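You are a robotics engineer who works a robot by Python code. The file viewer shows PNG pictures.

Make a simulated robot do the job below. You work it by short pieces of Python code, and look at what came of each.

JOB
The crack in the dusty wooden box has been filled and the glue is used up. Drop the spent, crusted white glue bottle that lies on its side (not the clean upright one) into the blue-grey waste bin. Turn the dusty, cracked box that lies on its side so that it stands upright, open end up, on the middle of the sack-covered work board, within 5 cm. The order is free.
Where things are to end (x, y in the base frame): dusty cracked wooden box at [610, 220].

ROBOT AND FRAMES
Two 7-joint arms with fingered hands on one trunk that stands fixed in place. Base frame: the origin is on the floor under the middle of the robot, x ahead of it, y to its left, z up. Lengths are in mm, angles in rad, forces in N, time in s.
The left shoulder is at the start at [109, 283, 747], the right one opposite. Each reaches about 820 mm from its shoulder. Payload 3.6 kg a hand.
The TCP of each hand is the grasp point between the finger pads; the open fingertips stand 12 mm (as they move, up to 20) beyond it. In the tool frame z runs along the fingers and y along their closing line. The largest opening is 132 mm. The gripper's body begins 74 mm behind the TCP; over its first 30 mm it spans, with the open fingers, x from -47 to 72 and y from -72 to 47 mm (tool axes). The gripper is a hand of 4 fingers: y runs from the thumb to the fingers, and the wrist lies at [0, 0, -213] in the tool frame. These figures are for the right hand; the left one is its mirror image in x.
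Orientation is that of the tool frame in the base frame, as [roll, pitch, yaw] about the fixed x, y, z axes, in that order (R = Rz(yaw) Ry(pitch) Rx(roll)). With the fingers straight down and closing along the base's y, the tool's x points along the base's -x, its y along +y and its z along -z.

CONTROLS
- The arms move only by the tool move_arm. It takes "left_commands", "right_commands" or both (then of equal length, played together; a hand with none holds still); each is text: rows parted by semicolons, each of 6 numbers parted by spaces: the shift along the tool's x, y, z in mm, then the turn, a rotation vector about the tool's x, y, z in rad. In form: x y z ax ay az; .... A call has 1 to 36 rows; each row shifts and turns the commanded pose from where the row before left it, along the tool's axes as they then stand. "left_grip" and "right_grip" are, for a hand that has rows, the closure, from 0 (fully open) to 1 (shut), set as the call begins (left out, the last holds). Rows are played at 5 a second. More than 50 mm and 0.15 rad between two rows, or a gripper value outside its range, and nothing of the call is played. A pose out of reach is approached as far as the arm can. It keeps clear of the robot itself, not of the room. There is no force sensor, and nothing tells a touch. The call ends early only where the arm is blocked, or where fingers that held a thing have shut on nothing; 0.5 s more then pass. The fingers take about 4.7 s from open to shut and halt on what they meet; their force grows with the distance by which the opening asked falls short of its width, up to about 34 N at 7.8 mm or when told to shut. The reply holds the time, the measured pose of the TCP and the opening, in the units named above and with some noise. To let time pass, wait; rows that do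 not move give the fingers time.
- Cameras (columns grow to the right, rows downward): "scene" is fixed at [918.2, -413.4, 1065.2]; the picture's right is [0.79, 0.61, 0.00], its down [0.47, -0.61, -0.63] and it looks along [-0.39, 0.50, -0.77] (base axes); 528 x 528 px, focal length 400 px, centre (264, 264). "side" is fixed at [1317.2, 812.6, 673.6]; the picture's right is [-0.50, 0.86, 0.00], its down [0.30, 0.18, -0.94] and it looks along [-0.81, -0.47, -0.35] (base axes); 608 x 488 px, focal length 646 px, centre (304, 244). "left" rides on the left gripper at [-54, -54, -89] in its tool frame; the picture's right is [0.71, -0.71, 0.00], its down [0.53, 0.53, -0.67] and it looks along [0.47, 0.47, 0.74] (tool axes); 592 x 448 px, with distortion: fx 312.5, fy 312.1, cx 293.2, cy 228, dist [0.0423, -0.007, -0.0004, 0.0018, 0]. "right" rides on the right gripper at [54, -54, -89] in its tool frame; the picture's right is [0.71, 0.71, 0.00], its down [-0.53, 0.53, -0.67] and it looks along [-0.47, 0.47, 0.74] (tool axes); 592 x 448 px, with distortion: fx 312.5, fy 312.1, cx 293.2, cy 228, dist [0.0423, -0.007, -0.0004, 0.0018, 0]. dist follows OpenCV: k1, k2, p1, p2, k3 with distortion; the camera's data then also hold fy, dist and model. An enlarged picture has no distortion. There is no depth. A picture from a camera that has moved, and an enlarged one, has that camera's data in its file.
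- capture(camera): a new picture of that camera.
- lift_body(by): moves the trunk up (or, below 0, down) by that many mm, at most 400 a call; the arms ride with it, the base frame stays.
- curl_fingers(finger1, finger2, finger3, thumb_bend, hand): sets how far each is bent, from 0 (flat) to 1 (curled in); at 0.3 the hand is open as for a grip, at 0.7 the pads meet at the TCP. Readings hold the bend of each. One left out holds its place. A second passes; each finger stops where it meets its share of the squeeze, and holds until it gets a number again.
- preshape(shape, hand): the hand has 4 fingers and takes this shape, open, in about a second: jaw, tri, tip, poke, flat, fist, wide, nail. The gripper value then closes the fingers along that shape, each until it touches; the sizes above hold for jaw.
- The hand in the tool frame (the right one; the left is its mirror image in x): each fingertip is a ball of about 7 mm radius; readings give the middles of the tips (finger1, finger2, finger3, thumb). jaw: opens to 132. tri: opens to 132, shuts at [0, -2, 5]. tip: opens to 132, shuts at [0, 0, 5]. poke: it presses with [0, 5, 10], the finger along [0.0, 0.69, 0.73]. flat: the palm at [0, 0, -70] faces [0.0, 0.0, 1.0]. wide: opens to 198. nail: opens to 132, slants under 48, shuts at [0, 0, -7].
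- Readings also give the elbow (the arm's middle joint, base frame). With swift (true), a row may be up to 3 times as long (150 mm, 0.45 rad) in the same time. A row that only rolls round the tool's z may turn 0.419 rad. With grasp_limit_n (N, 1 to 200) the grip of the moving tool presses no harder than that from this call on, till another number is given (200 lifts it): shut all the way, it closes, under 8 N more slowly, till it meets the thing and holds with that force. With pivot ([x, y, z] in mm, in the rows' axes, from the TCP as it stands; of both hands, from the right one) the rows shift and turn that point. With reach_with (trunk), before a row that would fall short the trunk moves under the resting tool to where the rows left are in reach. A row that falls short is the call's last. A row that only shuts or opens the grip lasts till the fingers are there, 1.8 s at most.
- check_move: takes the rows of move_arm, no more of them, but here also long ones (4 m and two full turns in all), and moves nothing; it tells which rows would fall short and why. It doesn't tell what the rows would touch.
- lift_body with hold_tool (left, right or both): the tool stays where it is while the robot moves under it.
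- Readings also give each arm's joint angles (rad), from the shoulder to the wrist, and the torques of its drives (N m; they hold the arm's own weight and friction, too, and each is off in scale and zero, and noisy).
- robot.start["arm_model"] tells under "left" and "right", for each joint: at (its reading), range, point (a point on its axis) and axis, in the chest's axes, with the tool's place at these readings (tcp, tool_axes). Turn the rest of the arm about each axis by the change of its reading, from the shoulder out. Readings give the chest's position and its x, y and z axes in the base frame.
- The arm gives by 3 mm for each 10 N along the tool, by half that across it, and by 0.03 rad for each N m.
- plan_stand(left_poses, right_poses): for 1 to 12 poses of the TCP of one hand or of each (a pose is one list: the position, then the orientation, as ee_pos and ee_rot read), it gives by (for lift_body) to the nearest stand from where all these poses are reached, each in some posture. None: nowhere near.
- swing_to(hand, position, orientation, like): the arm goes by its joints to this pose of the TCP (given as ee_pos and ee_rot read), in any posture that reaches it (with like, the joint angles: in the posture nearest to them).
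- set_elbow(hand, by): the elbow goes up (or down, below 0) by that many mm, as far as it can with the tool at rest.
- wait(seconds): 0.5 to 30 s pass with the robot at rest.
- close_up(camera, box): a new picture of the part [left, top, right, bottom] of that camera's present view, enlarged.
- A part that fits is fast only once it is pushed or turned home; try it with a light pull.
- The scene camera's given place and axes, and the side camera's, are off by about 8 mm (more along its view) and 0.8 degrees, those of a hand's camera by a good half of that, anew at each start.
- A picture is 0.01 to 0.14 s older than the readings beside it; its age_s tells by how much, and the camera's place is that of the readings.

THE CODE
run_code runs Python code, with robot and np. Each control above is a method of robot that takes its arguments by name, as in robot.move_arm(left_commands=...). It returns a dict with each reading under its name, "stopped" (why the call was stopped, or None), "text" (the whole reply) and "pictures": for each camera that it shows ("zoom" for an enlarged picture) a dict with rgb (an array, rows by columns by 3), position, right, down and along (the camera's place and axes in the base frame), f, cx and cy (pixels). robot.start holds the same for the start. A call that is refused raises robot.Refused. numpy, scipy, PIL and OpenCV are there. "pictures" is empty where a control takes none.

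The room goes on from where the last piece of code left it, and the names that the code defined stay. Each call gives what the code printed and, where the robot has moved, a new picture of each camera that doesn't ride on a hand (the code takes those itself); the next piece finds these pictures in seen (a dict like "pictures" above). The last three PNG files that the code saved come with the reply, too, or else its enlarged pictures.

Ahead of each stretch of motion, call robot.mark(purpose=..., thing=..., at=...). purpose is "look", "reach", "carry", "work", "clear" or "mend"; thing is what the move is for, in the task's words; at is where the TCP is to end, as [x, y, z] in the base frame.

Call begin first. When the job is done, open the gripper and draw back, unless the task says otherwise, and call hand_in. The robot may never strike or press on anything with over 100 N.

Request:
begin()

```text
The code runs in /workdir/runs/start0.
t: 0.0
left_ee_pos: [365.4, 415.9, 533.9]
left_ee_rot: [3.141, -0.001, 3.14]
left_grip_width: 132.1
left_shape: jaw
left_bend: [0.3, 0.3, 0.3, 0.3]
left_fingertips: [[-73.3, -0.7, 4.8], [0.8, 73.0, 5.7], [72.7, 0.5, 5.4], [0.4, -72.2, 5.2]]
left_joint angles: [0.182, 1.395, 0.365, 2.342, 1.504, -1.773, 2.33]
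left_joint torques: [4.13, 9.08, 5.15, -0.07, -0.01, 0.01, 0.28]
left_elbow: [137.5, 590.6, 693.2]
right_ee_pos: [419.1, 15.4, 555.8]
right_ee_rot: [3.14, -0.001, 3.139]
right_grip_width: 131.9
right_shape: jaw
right_bend: [0.3, 0.3, 0.3, 0.3]
right_fingertips: [[71.8, 0.2, 5.4], [-0.2, 71.7, 4.8], [-71.8, -0.2, 5.2], [-0.4, -73.3, 4.9]]
right_joint angles: [1.829, 0.452, -1.126, 1.857, 1.475, -1.749, 0.197]
right_joint torques: [15.84, 2.93, 5.32, 1.95, 0.08, -0.27, -0.01]
right_elbow: [443.7, -267.8, 723.1]
trunk travel left (down, up): [-33.0, 643.0]
chest position: [88.8, -0.7, 755.3]
chest axes: [[0.9078, -0.0002, -0.4195], [0.0002, 1.0, -0.0001], [0.4195, 0.0, 0.9078]]
at 0 s; pictures: scene, side
```

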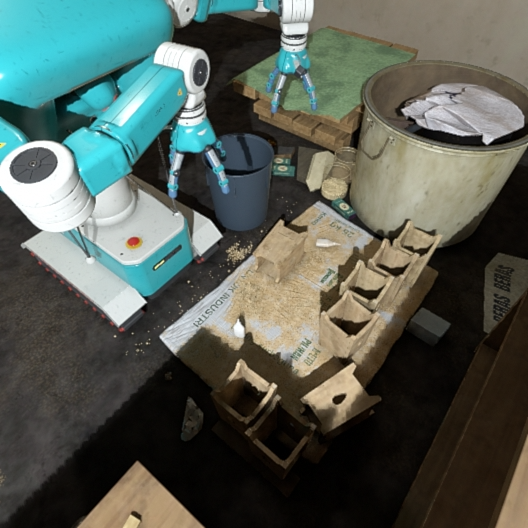

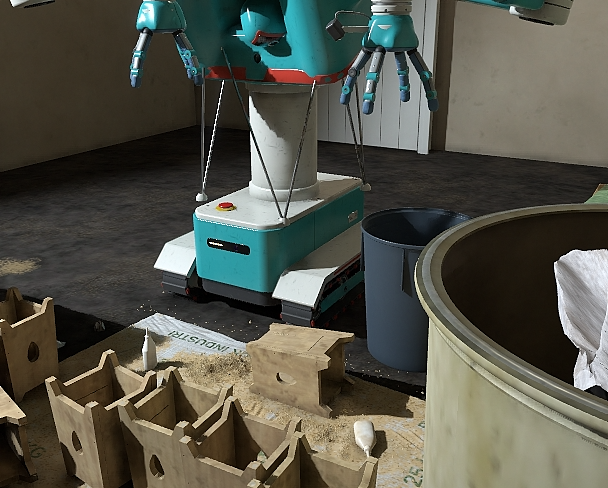

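```python
from PIL import Image
import cv2
print(robot.start.keys())
print(robot.start['arm_model'])
a=robot.close_up(camera='scene',box=[220,185,360,325])
b=robot.close_up(camera='side',box=[230,300,410,470])
print(a['text']);print(b['text'])
for k,v in a['pictures'].items(): print(k,{x:(y if x!='rgb' else y.shape) for x,y in v.items()})
```

```text
dict_keys(['stopped', 'text', 't', 'left_ee_pos', 'left_ee_rot', 'left_grip_width', 'left_shape', 'left_bend', 'left_fingertips', 'left_joint angles', 'left_joint torques', 'left_elbow', 'right_ee_pos', 'right_ee_rot', 'right_grip_width', 'right_shape', 'right_bend', 'right_fingertips', 'right_joint angles', 'right_joint torques', 'right_elbow', 'trunk travel left (down, up)', 'chest position', 'chest axes', 'pictures', 'arm_model'])
{'left': {'at': [0.18117, 1.39504, 0.3646, 2.34188, 1.50517, -1.77395, 2.33089], 'range': [[-1.15192, 2.96706], [-0.40143, 2.56563], [-2.56563, 2.56563], [0.03491, 2.51327], [-2.86234, 2.86234], [-2.00713, 2.00713], [-3.00197, 3.00197]], 'point': [[18.5, 214.5, 1.1], [22.2, 282.5, 1.4], [29.9, 374.4, -14.2], [73.1, 589.4, -36.0], [143.9, 548.1, 15.1], [253.6, 416.0, 109.3], [276.7, 415.9, 59.4]], 'axis': [[0.0004, -0.9553, -0.2956], [0.9834, -0.0532, 0.1733], [-0.0827, -0.9824, 0.1675], [0.5014, -0.1863, -0.8449], [-0.56, 0.6745, -0.481], [-0.6252, -0.725, -0.2888], [-0.4195, 0.0001, 0.9078]], 'slides': [False, False, False, False, False, False, False], 'tcp': [342.9, 415.9, -83.9], 'tool_axes': [[-0.9078, -0.0003, -0.4195], [-0.0003, 1.0, -0.0002], [0.4195, -0.0001, -0.9078]]}, 'right': {'at': [1.82841, 0.45169, -1.12644, 1.85616, 1.47428, -1.7483, 0.19775], 'range': [[-1.15192, 2.96706], [-0.40143, 2.56563], [-2.56563, 2.56563], [0.03491, 2.51327], [-2.86234, 2.86234], [-2.00713, 2.00713], [-3.00197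, 3.00197]], 'point': [[18.6, -214.6, 1.1], [38.0, -275.2, 25.2], [127.4, -281.8, 52.0], [336.8, -268.3, 119.4], [340.8, -173.2, 136.1], [292.3, 15.9, 151.7], [315.4, 15.9, 101.7]], 'axis': [[-0.0003, -0.9554, 0.2955], [0.2558, -0.2857, -0.9235], [0.9556, -0.07, 0.2864], [-0.2939, -0.153, 0.9435], [-0.2477, 0.9656, 0.0794], [0.8905, 0.1947, 0.4112], [0.4193, -0.0006, -0.9078]], 'slides': [False, False, False, False, False, False, False], 'tcp': [381.6, 15.8, -41.6], 'tool_axes': [[-0.9078, 0.0018, -0.4193], [0.0019, 1.0, 0.0002], [0.4193, -0.0006, -0.9078]]}}
3.77 times; it has an f, cx and cy of its own
2.87 times; it has an f, cx and cy of its own
zoom {'position': array([ 918.2, -413.4, 1065.2]), 'right': array([0.7928, 0.6095, 0.    ]), 'down': array([ 0.4711, -0.6129, -0.6344]), 'along': array([-0.3866,  0.5029, -0.773 ]), 'f': 1510.5, 'cx': 165.9, 'cy': 297.9, 'age_s': 0.057, 'rgb': (528, 528, 3)}
at 0 s; pictures: 002_zoom.png, 003_zoom.png
```

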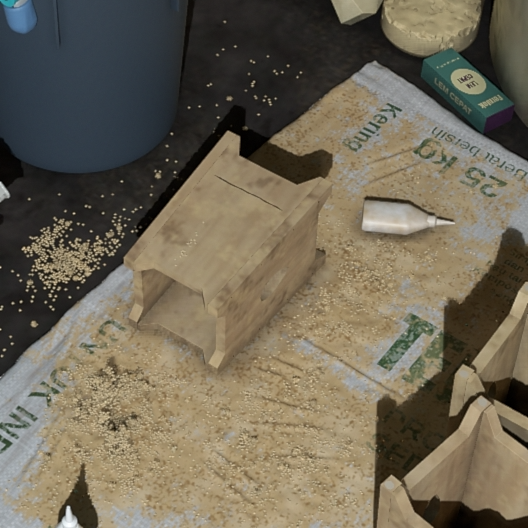

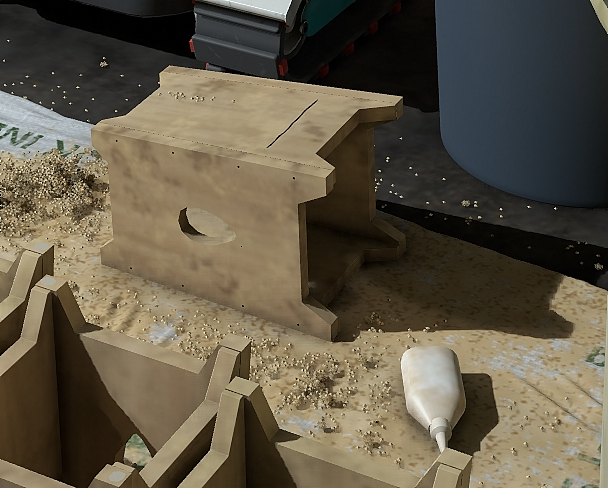

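```python
P={}
def save(p,name,scale=1):
    im=Image.fromarray(p['rgb'])
    if scale!=1: im=im.resize((int(im.width*scale),int(im.height*scale)),Image.LANCZOS)
    im.save(name)
P['sz1']=a['pictures']['zoom'];P['dz1']=b['pictures']['zoom']
for c in ['left','right']:
    r=robot.capture(camera=c); P[c+'0']=r['pictures'][c]; save(P[c+'0'],c+'0.png',1.5)
    print({x:(y if x!='rgb' else y.shape) for x,y in P[c+'0'].items()})
P['s0']=robot.start['pictures']['scene'];P['d0']=robot.start['pictures']['side']
save(P['s0'],'s0.png',2)
```

```text
{'position': array([419.5, 362.8, 622.9]), 'right': array([-0.707 , -0.7072,  0.0019]), 'down': array([-0.5247,  0.5263,  0.6691]), 'along': array([-0.4742,  0.4721, -0.7432]), 'f': 312.5, 'cx': 293.2, 'cy': 228.0, 'fy': 312.1, 'dist': array([ 0.0423, -0.007 , -0.0004,  0.0018,  0.    ]), 'model': 'radial', 'age_s': 0.036, 'rgb': (448, 592, 3)}
{'position': array([366.4, -38.8, 644.9]), 'right': array([-7.057e-01,  7.085e-01, -6.000e-04]), 'down': array([0.5272, 0.5258, 0.6676]), 'along': array([ 0.4733,  0.4708, -0.7446]), 'f': 312.5, 'cx': 293.2, 'cy': 228.0, 'fy': 312.1, 'dist': array([ 0.0423, -0.007 , -0.0004,  0.0018,  0.    ]), 'model': 'radial', 'age_s': 0.044, 'rgb': (448, 592, 3)}
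at 0 s; pictures: left0.png, right0.png, s0.png
```

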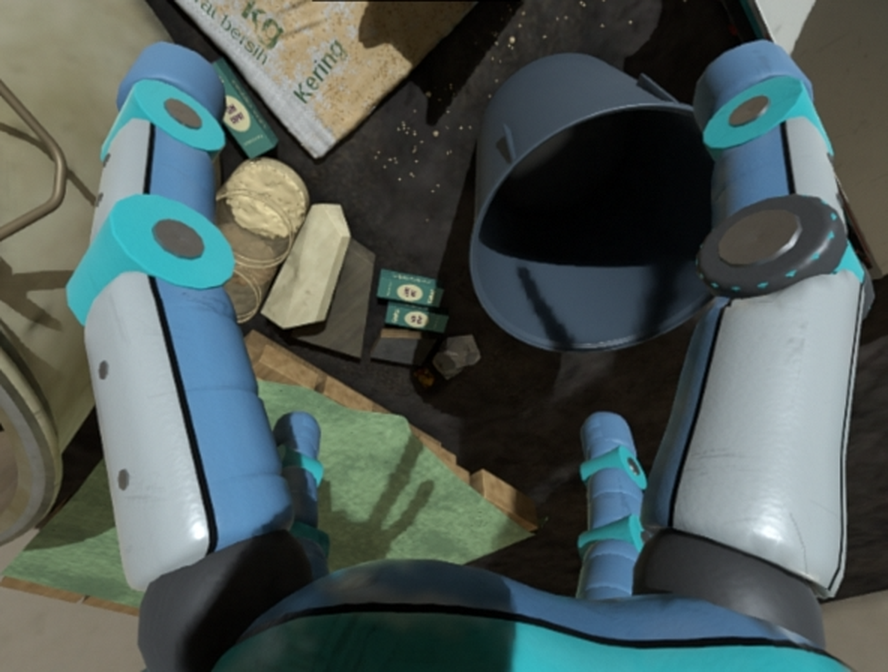

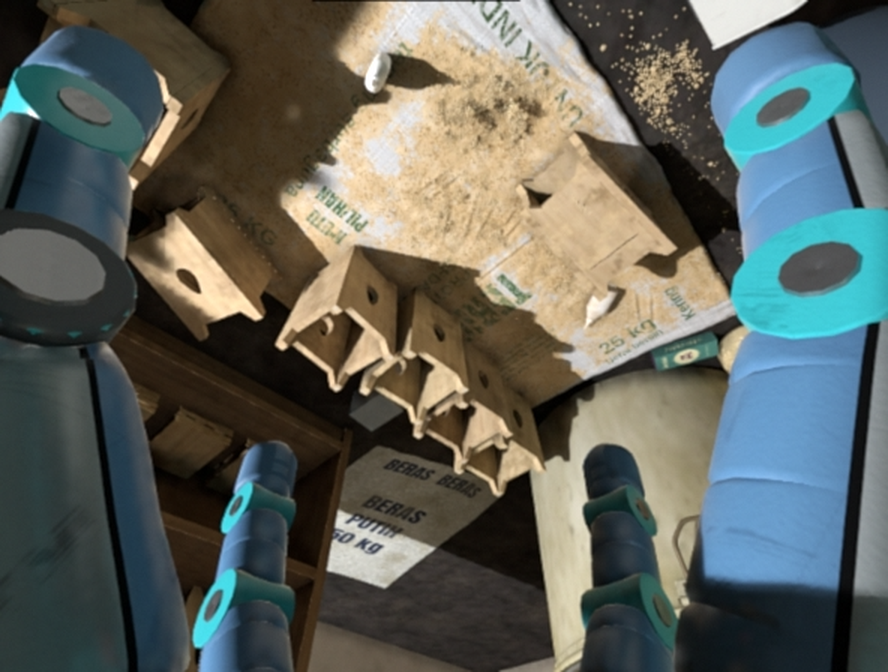

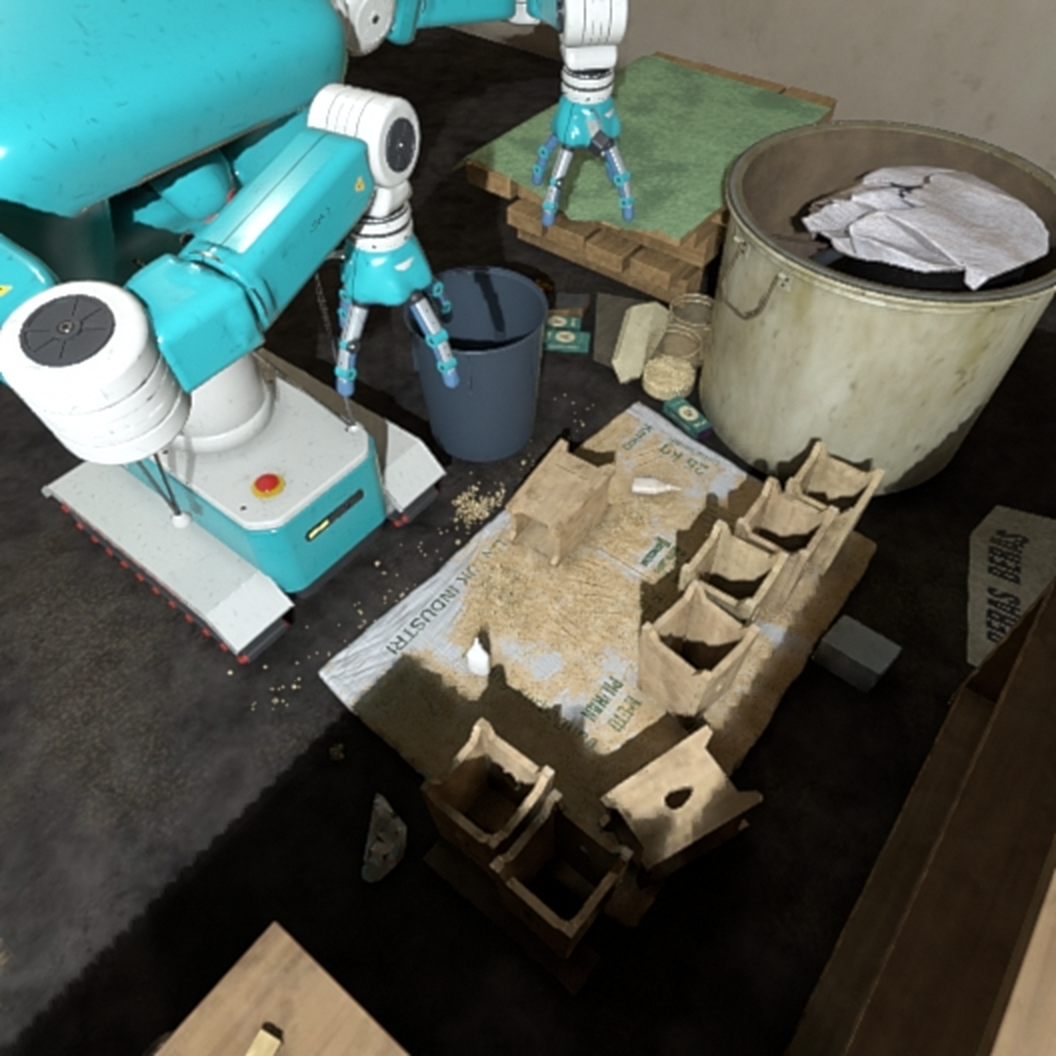

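```python
def zoom(cam,box,name,scale=2):
    r=robot.close_up(camera=cam,box=box); P[name]=r['pictures']['zoom']; save(P[name],name+'.png',scale); print(name,P[name]['rgb'].shape,P[name]['f'],P[name]['cx'],P[name]['cy'])
zoom('scene',[240,208,328,296],'sz2')
zoom('side',[240,315,370,419],'dz2')
zoom('right',[320,75,520,226],'rz2')
```

```text
sz2 (528, 528, 3) 2403.1 144.0 336.0
dz2 (488, 608, 3) 3022.0 299.3 -331.3
rz2 (450, 592, 3) 940.7 -77.5 456.1
at 0 s; pictures: sz2.png, dz2.png, rz2.png
```

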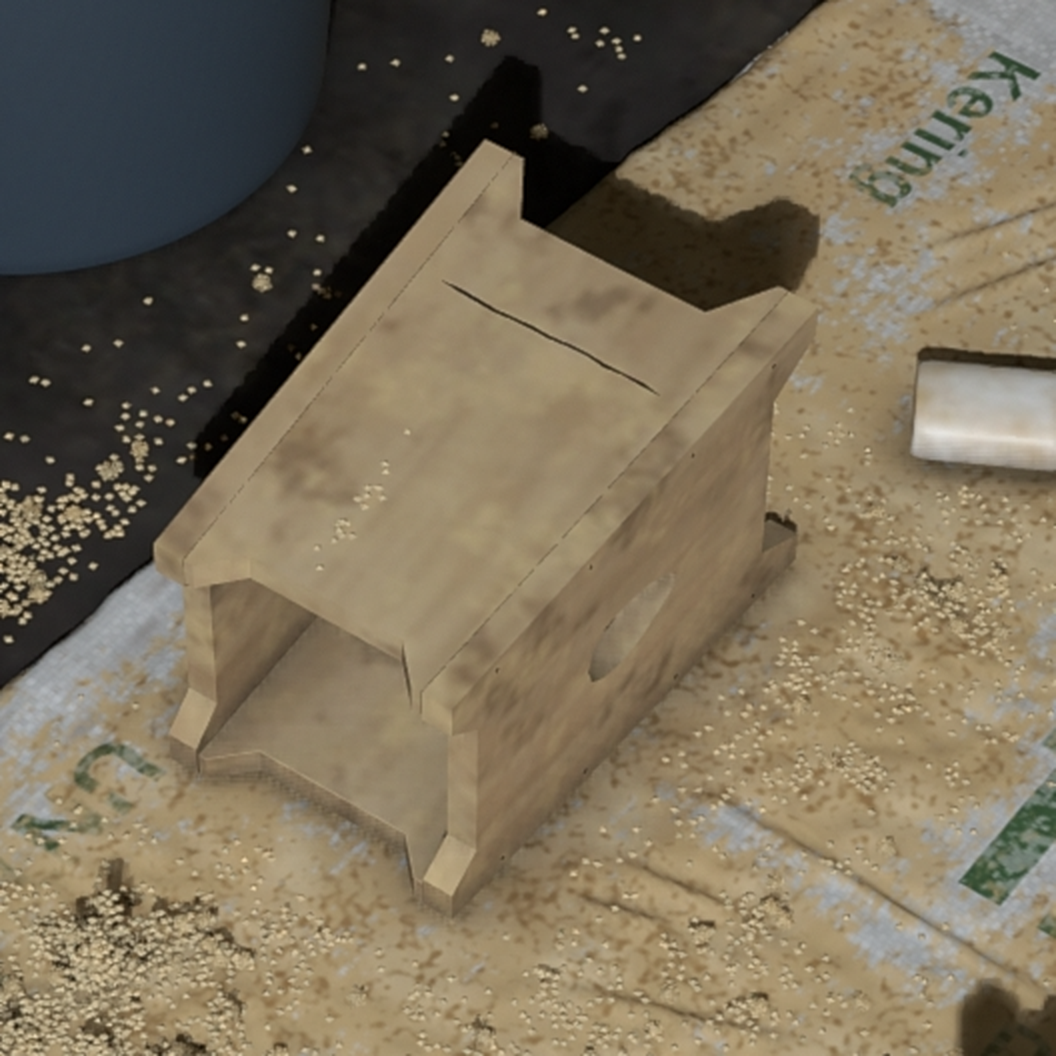

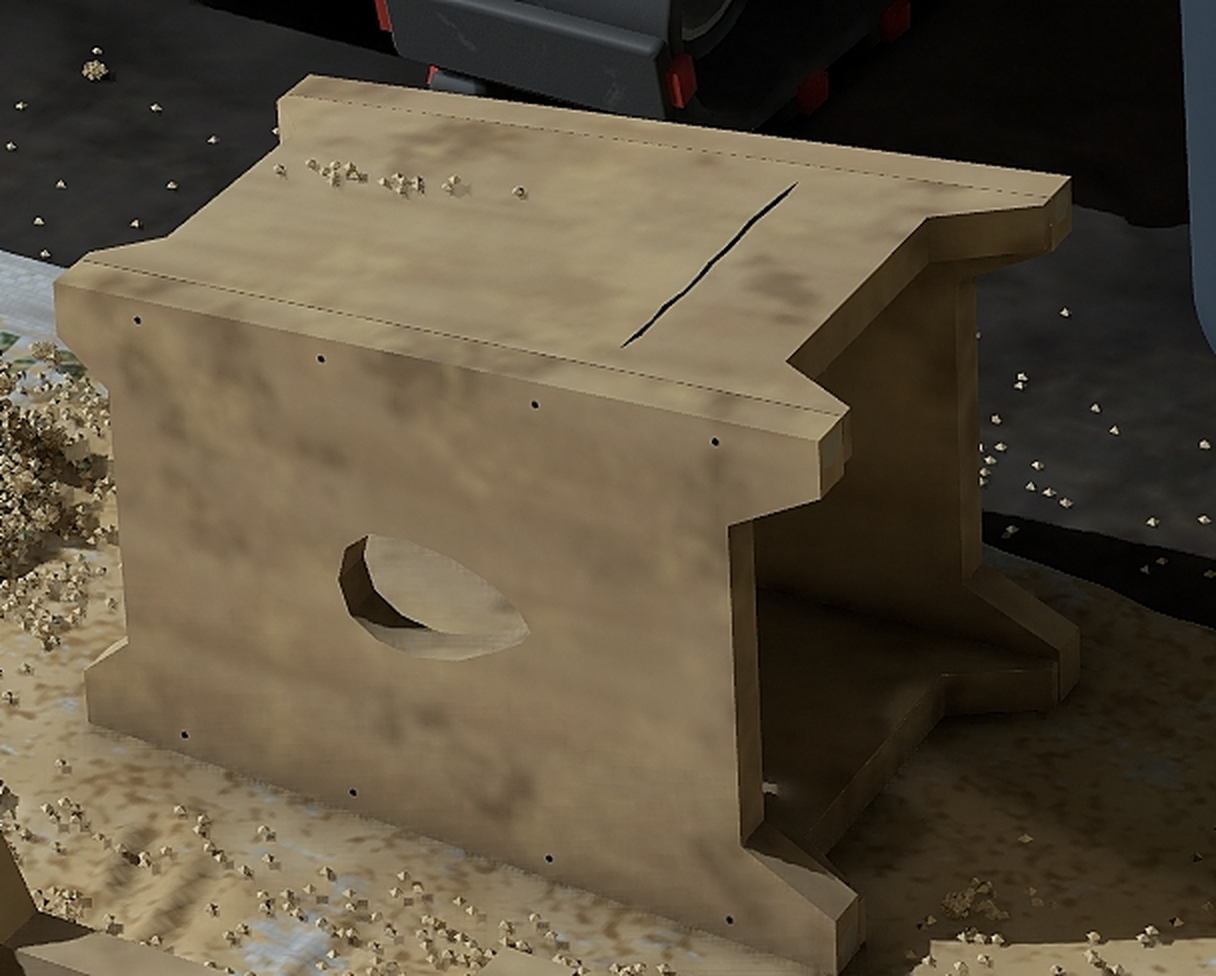

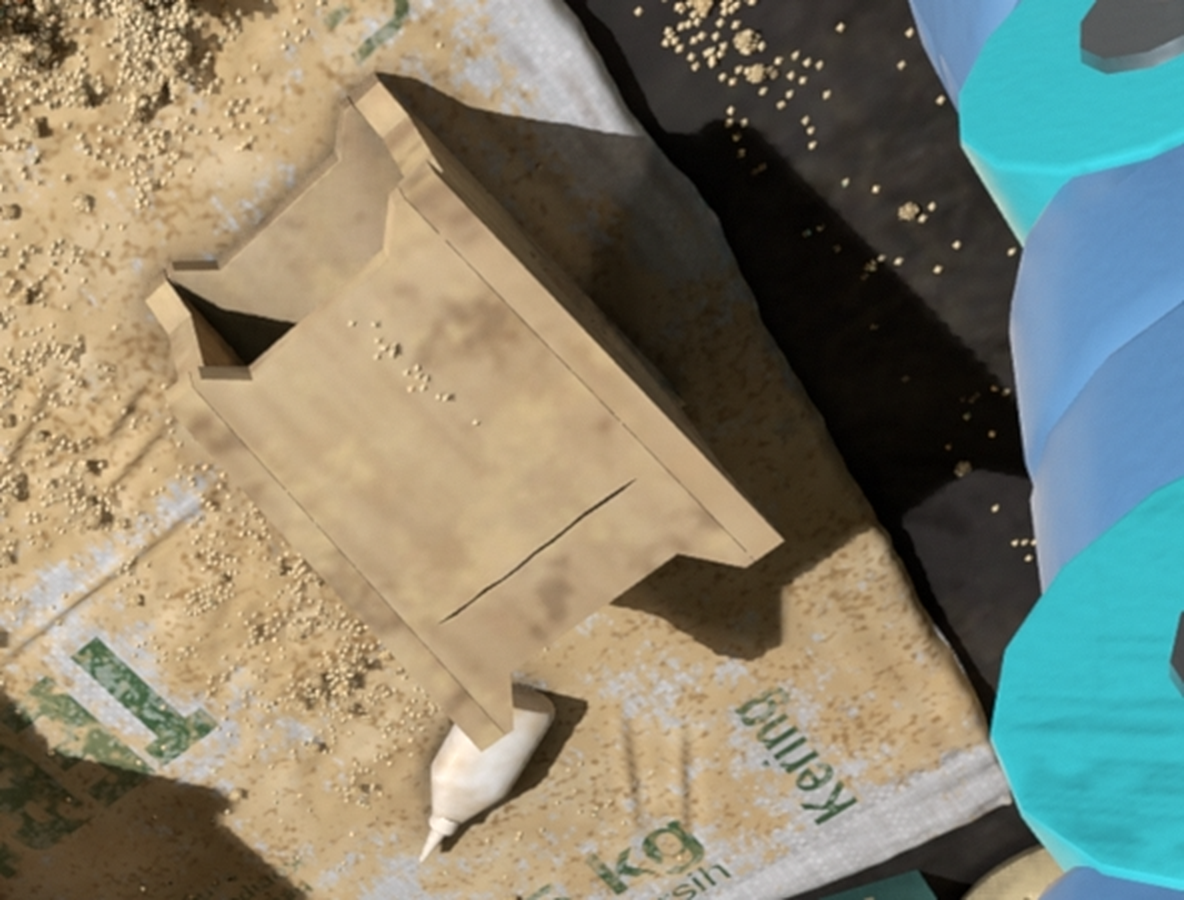

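```python
zoom('side',[30,335,220,488],'dz3')
zoom('scene',[305,215,445,365],'sz3')
zoom('right',[160,140,380,340],'rz3')
```

```text
dz3 (488, 608, 3) 2060.9 874.9 -290.2
sz3 (528, 528, 3) 1409.8 -126.7 172.5
rz3 (450, 592, 3) 705.9 348.0 198.3
at 0 s; pictures: dz3.png, sz3.png, rz3.png
```

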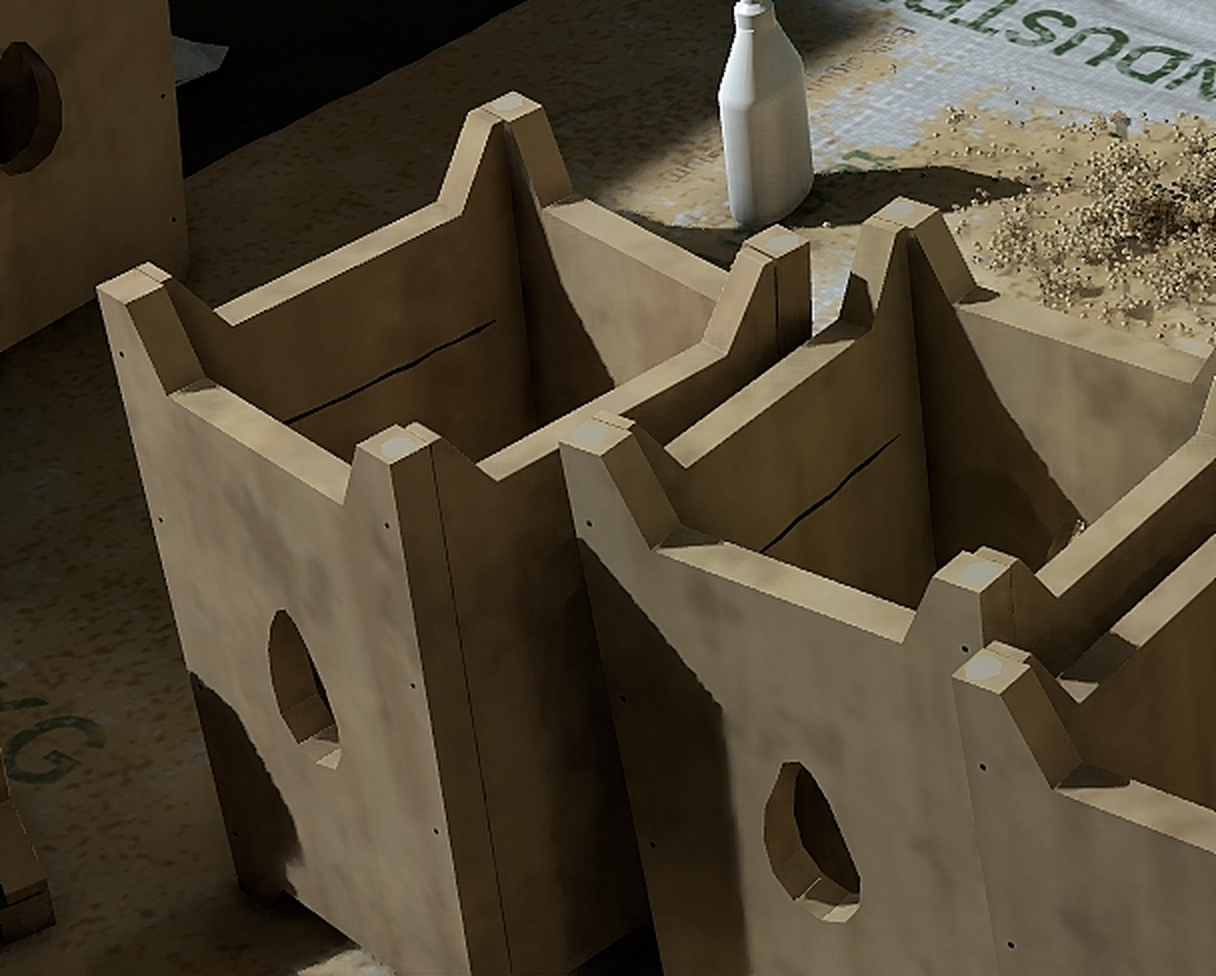

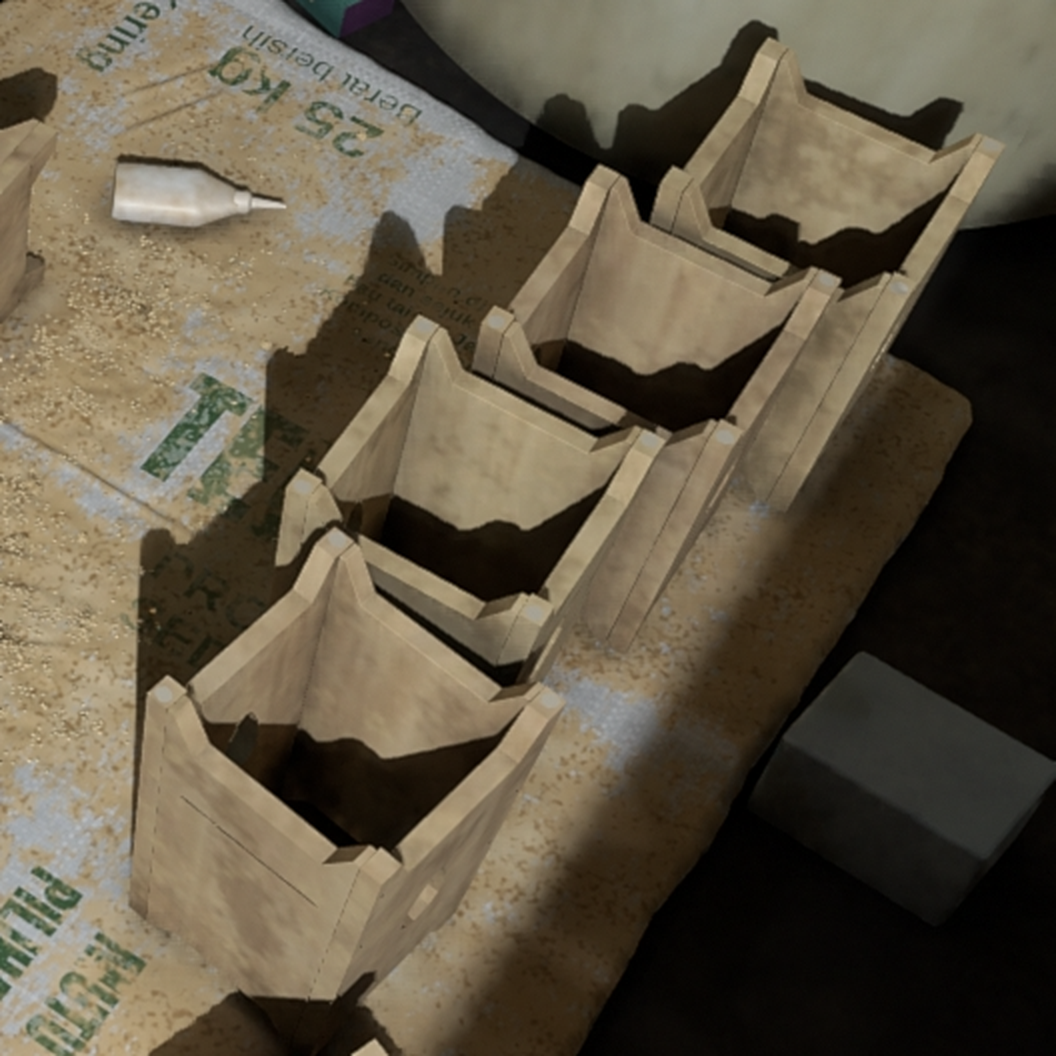

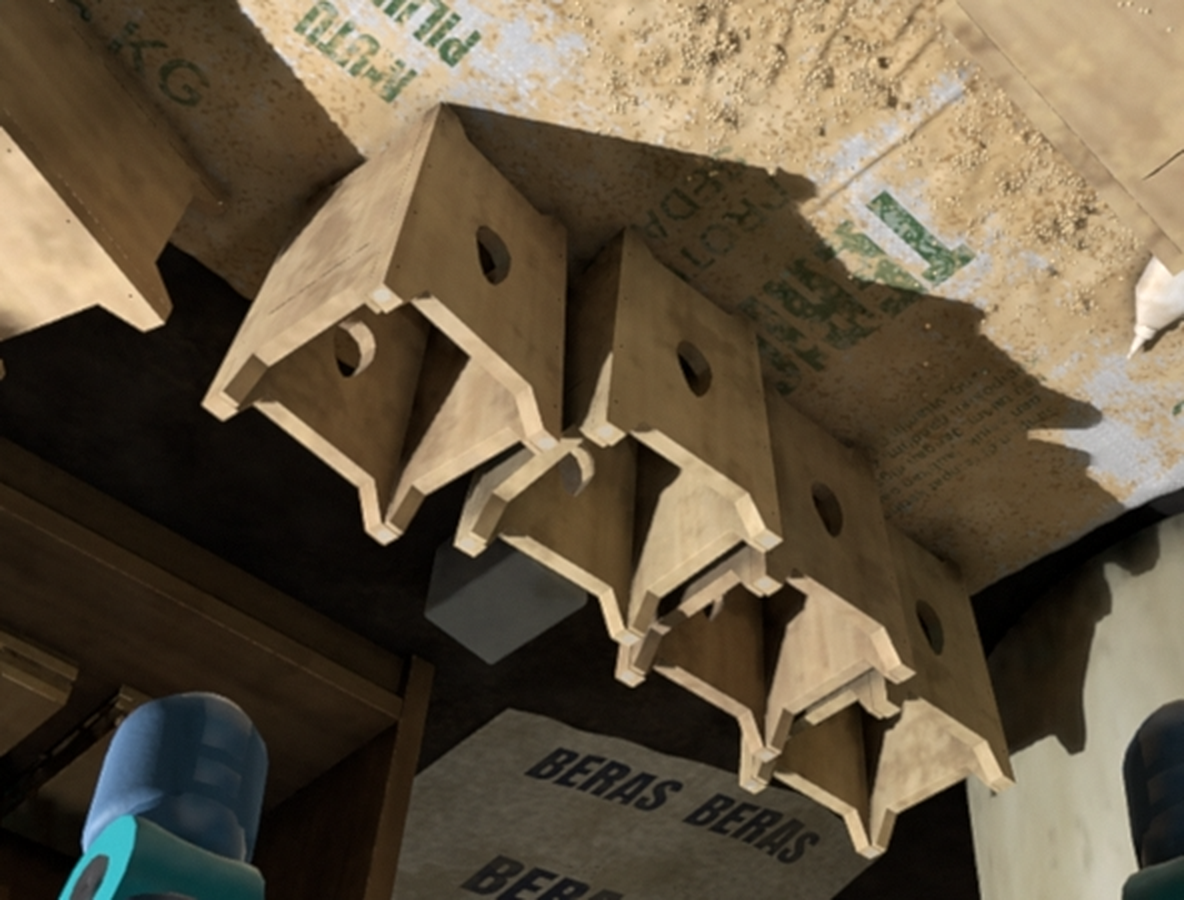

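```python
from scipy.spatial.transform import Rotation as Rot
from scipy.optimize import least_squares
np.set_printoptions(precision=3,suppress=True,linewidth=150)
def ray(p,uv,s=2):
    u,v=uv[0]/s,uv[1]/s
    x=(u-p['cx'])/p['f'];y=(v-p['cy'])/p.get('fy',p['f'])
    if 'dist' in p and p['dist'] is not None:
        K=np.array([[p['f'],0,p['cx']],[0,p['fy'],p['cy']],[0,0,1]])
        x,y=cv2.undistortPoints(np.array([[[u,v]]],float),K,np.array(p['dist']))[0,0]
    d=p['right']*x+p['down']*y+p['along']
    return np.array(p['position'],float),d/np.linalg.norm(d)
def tri(rays):
    A=np.zeros((3,3));b=np.zeros(3)
    for o,d in rays:
        M=np.eye(3)-np.outer(d,d);A+=M;b+=M@o
    X=np.linalg.solve(A,b)
    return X,[round(float(np.linalg.norm(np.cross(X-o,d))),1) for o,d in rays]
obs={'A':[('sz2',(154,543)),('dz2',(310,75)),('rz2',(430,163))],
'B':[('sz2',(453,712)),('dz2',(54,281)),('rz2',(167,402))],
'C':[('sz2',(487,139)),('dz2',(1071,177)),('rz2',(784,541))],
'D':[('sz2',(817,309)),('dz2',(820,441)),('rz2',(482,751))],
'E':[('sz2',(170,756)),('rz2',(376,73))],
'F':[('sz2',(452,916)),('dz2',(89,722))],
'G':[('sz2',(795,563)),('dz2',(838,975))],
'c1':[('sz2',(443,281)),('dz2',(797,183)),('rz2',(635,480))],
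'c2':[('sz2',(658,394)),('dz2',(622,347)),('rz2',(440,623))],
'tip':[('sz3',(286,205)),('rz2',(421,861))]}
for k,o in obs.items(): print(k,*tri([ray(P[n],uv) for n,uv in o]))
zoom('scene',[295,195,383,283],'sz4')
zoom('side',[315,395,420,479],'dz4')
zoom('right',[195,0,400,150],'rz4')
```

```text
A [392.245 214.533 110.138] [7.0, 9.6, 3.0]
B [488.676 218.338 110.147] [6.6, 9.0, 2.7]
C [379.902 379.824 126.631] [3.7, 10.2, 6.7]
D [489.628 383.593 126.207] [4.7, 9.4, 6.5]
E [389.555 221.059  23.233] [0.3, 0.3]
F [489.025 222.513  14.939] [8.9, 8.9]
G [489.739 386.167  13.975] [6.6, 6.6]
c1 [401.316 331.785 122.078] [4.7, 9.9, 5.7]
c2 [472.063 333.74  121.922] [5.3, 9.8, 5.5]
tip [559.146 492.691  37.102] [3.7, 3.7]
sz4 (528, 528, 3) 2403.1 -186.0 414.0
dz4 (488, 608, 3) 3741.6 -63.7 -873.6
rz4 (450, 592, 3) 909.2 284.2 649.7
at 0 s; pictures: sz4.png, dz4.png, rz4.png
```

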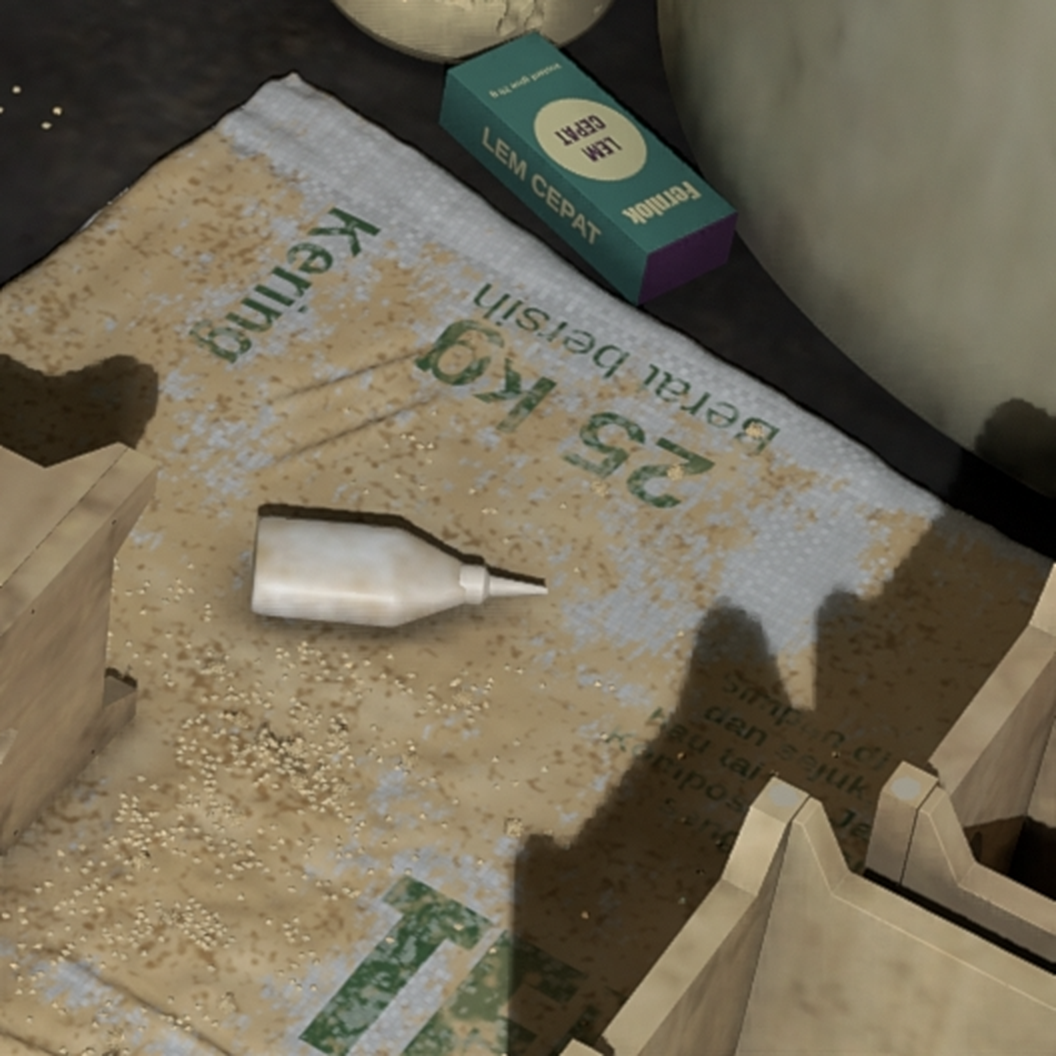

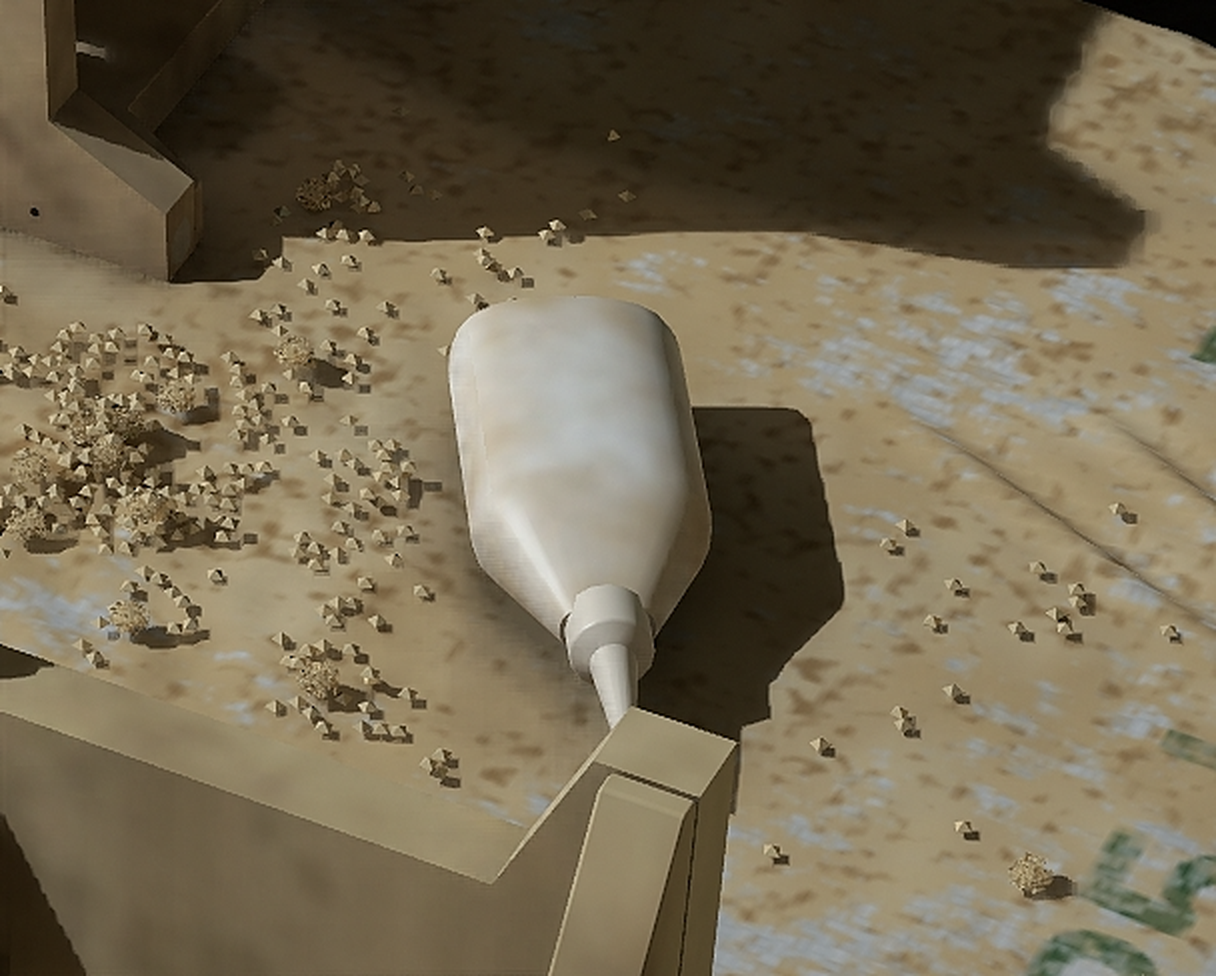

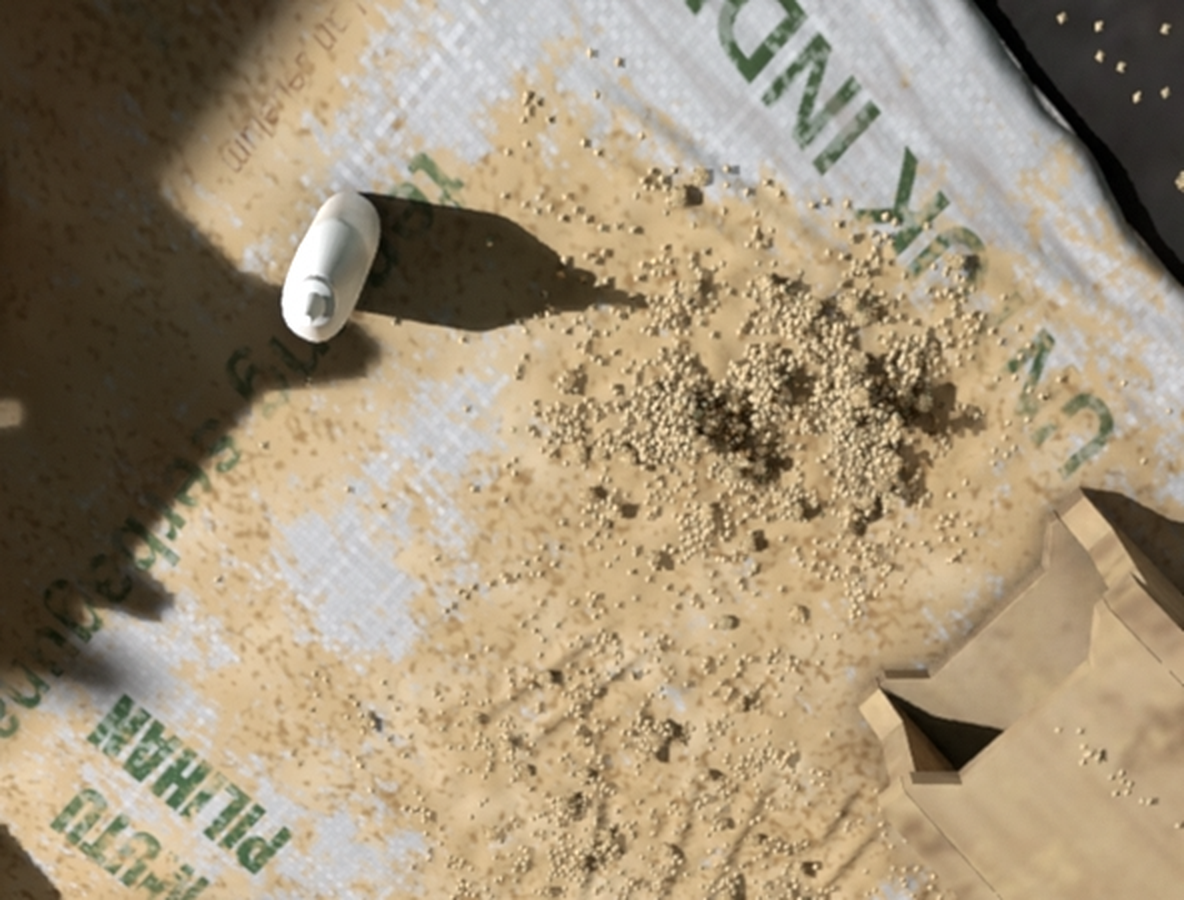

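```python
def proj(p,X,s=2):
    d=np.array(X,float)-p['position']; z=d@p['along']; x=d@p['right']/z; y=d@p['down']/z
    if 'dist' in p and p['dist'] is not None:
        k1,k2,p1,p2,k3=p['dist']; r2=x*x+y*y; f=1+k1*r2+k2*r2*r2
        x,y=x*f+2*p1*x*y+p2*(r2+2*x*x), y*f+p1*(r2+2*y*y)+2*p2*x*y
    return np.array([(p['cx']+p['f']*x)*s,(p['cy']+p.get('fy',p['f'])*y)*s])
def pose(r,h): return np.array(r[h+'_ee_pos'],float),Rot.from_euler('xyz',r[h+'_ee_rot']).as_matrix()
def tips(r,h):
    p,R=pose(r,h); return [p+R@np.array(t) for t in r[h+'_fingertips']]
zoom('scene',[150,60,330,240],'sz5')
zoom('side',[115,10,225,98],'dz5')
zoom('side',[325,30,450,130],'dz6')
for n in ['sz5','dz5','dz6']:
    for h in ['left','right']:
        print(n,h,[proj(P[n],t).round() for t in tips(robot.start,h)])
```

```text
sz5 (528, 528, 3) 1174.9 334.4 598.4
dz5 (488, 608, 3) 3571.5 1044.7 1294.2
dz6 (488, 608, 3) 3142.9 -102.1 1041.7
sz5 left [array([957., 287.]), array([910., 170.]), array([691., 184.]), array([722., 302.])]
sz5 right [array([131., 618.]), array([417., 595.]), array([434., 782.]), array([123., 810.])]
dz5 left [array([2833., 1088.]), array([3555., 1064.]), array([3252.,  963.]), array([2599.,  987.])]
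dz5 right [array([902., 707.]), array([966., 767.]), array([297., 789.]), array([274., 720.])]
dz6 left [array([451., 763.]), array([1085.,  742.]), array([819., 653.]), array([244., 674.])]
dz6 right [array([-1249.,   427.]), array([-1193.,   481.]), array([-1781.,   500.]), array([-1802.,   439.])]
at 0 s; pictures: sz5.png, dz5.png, dz6.png
```

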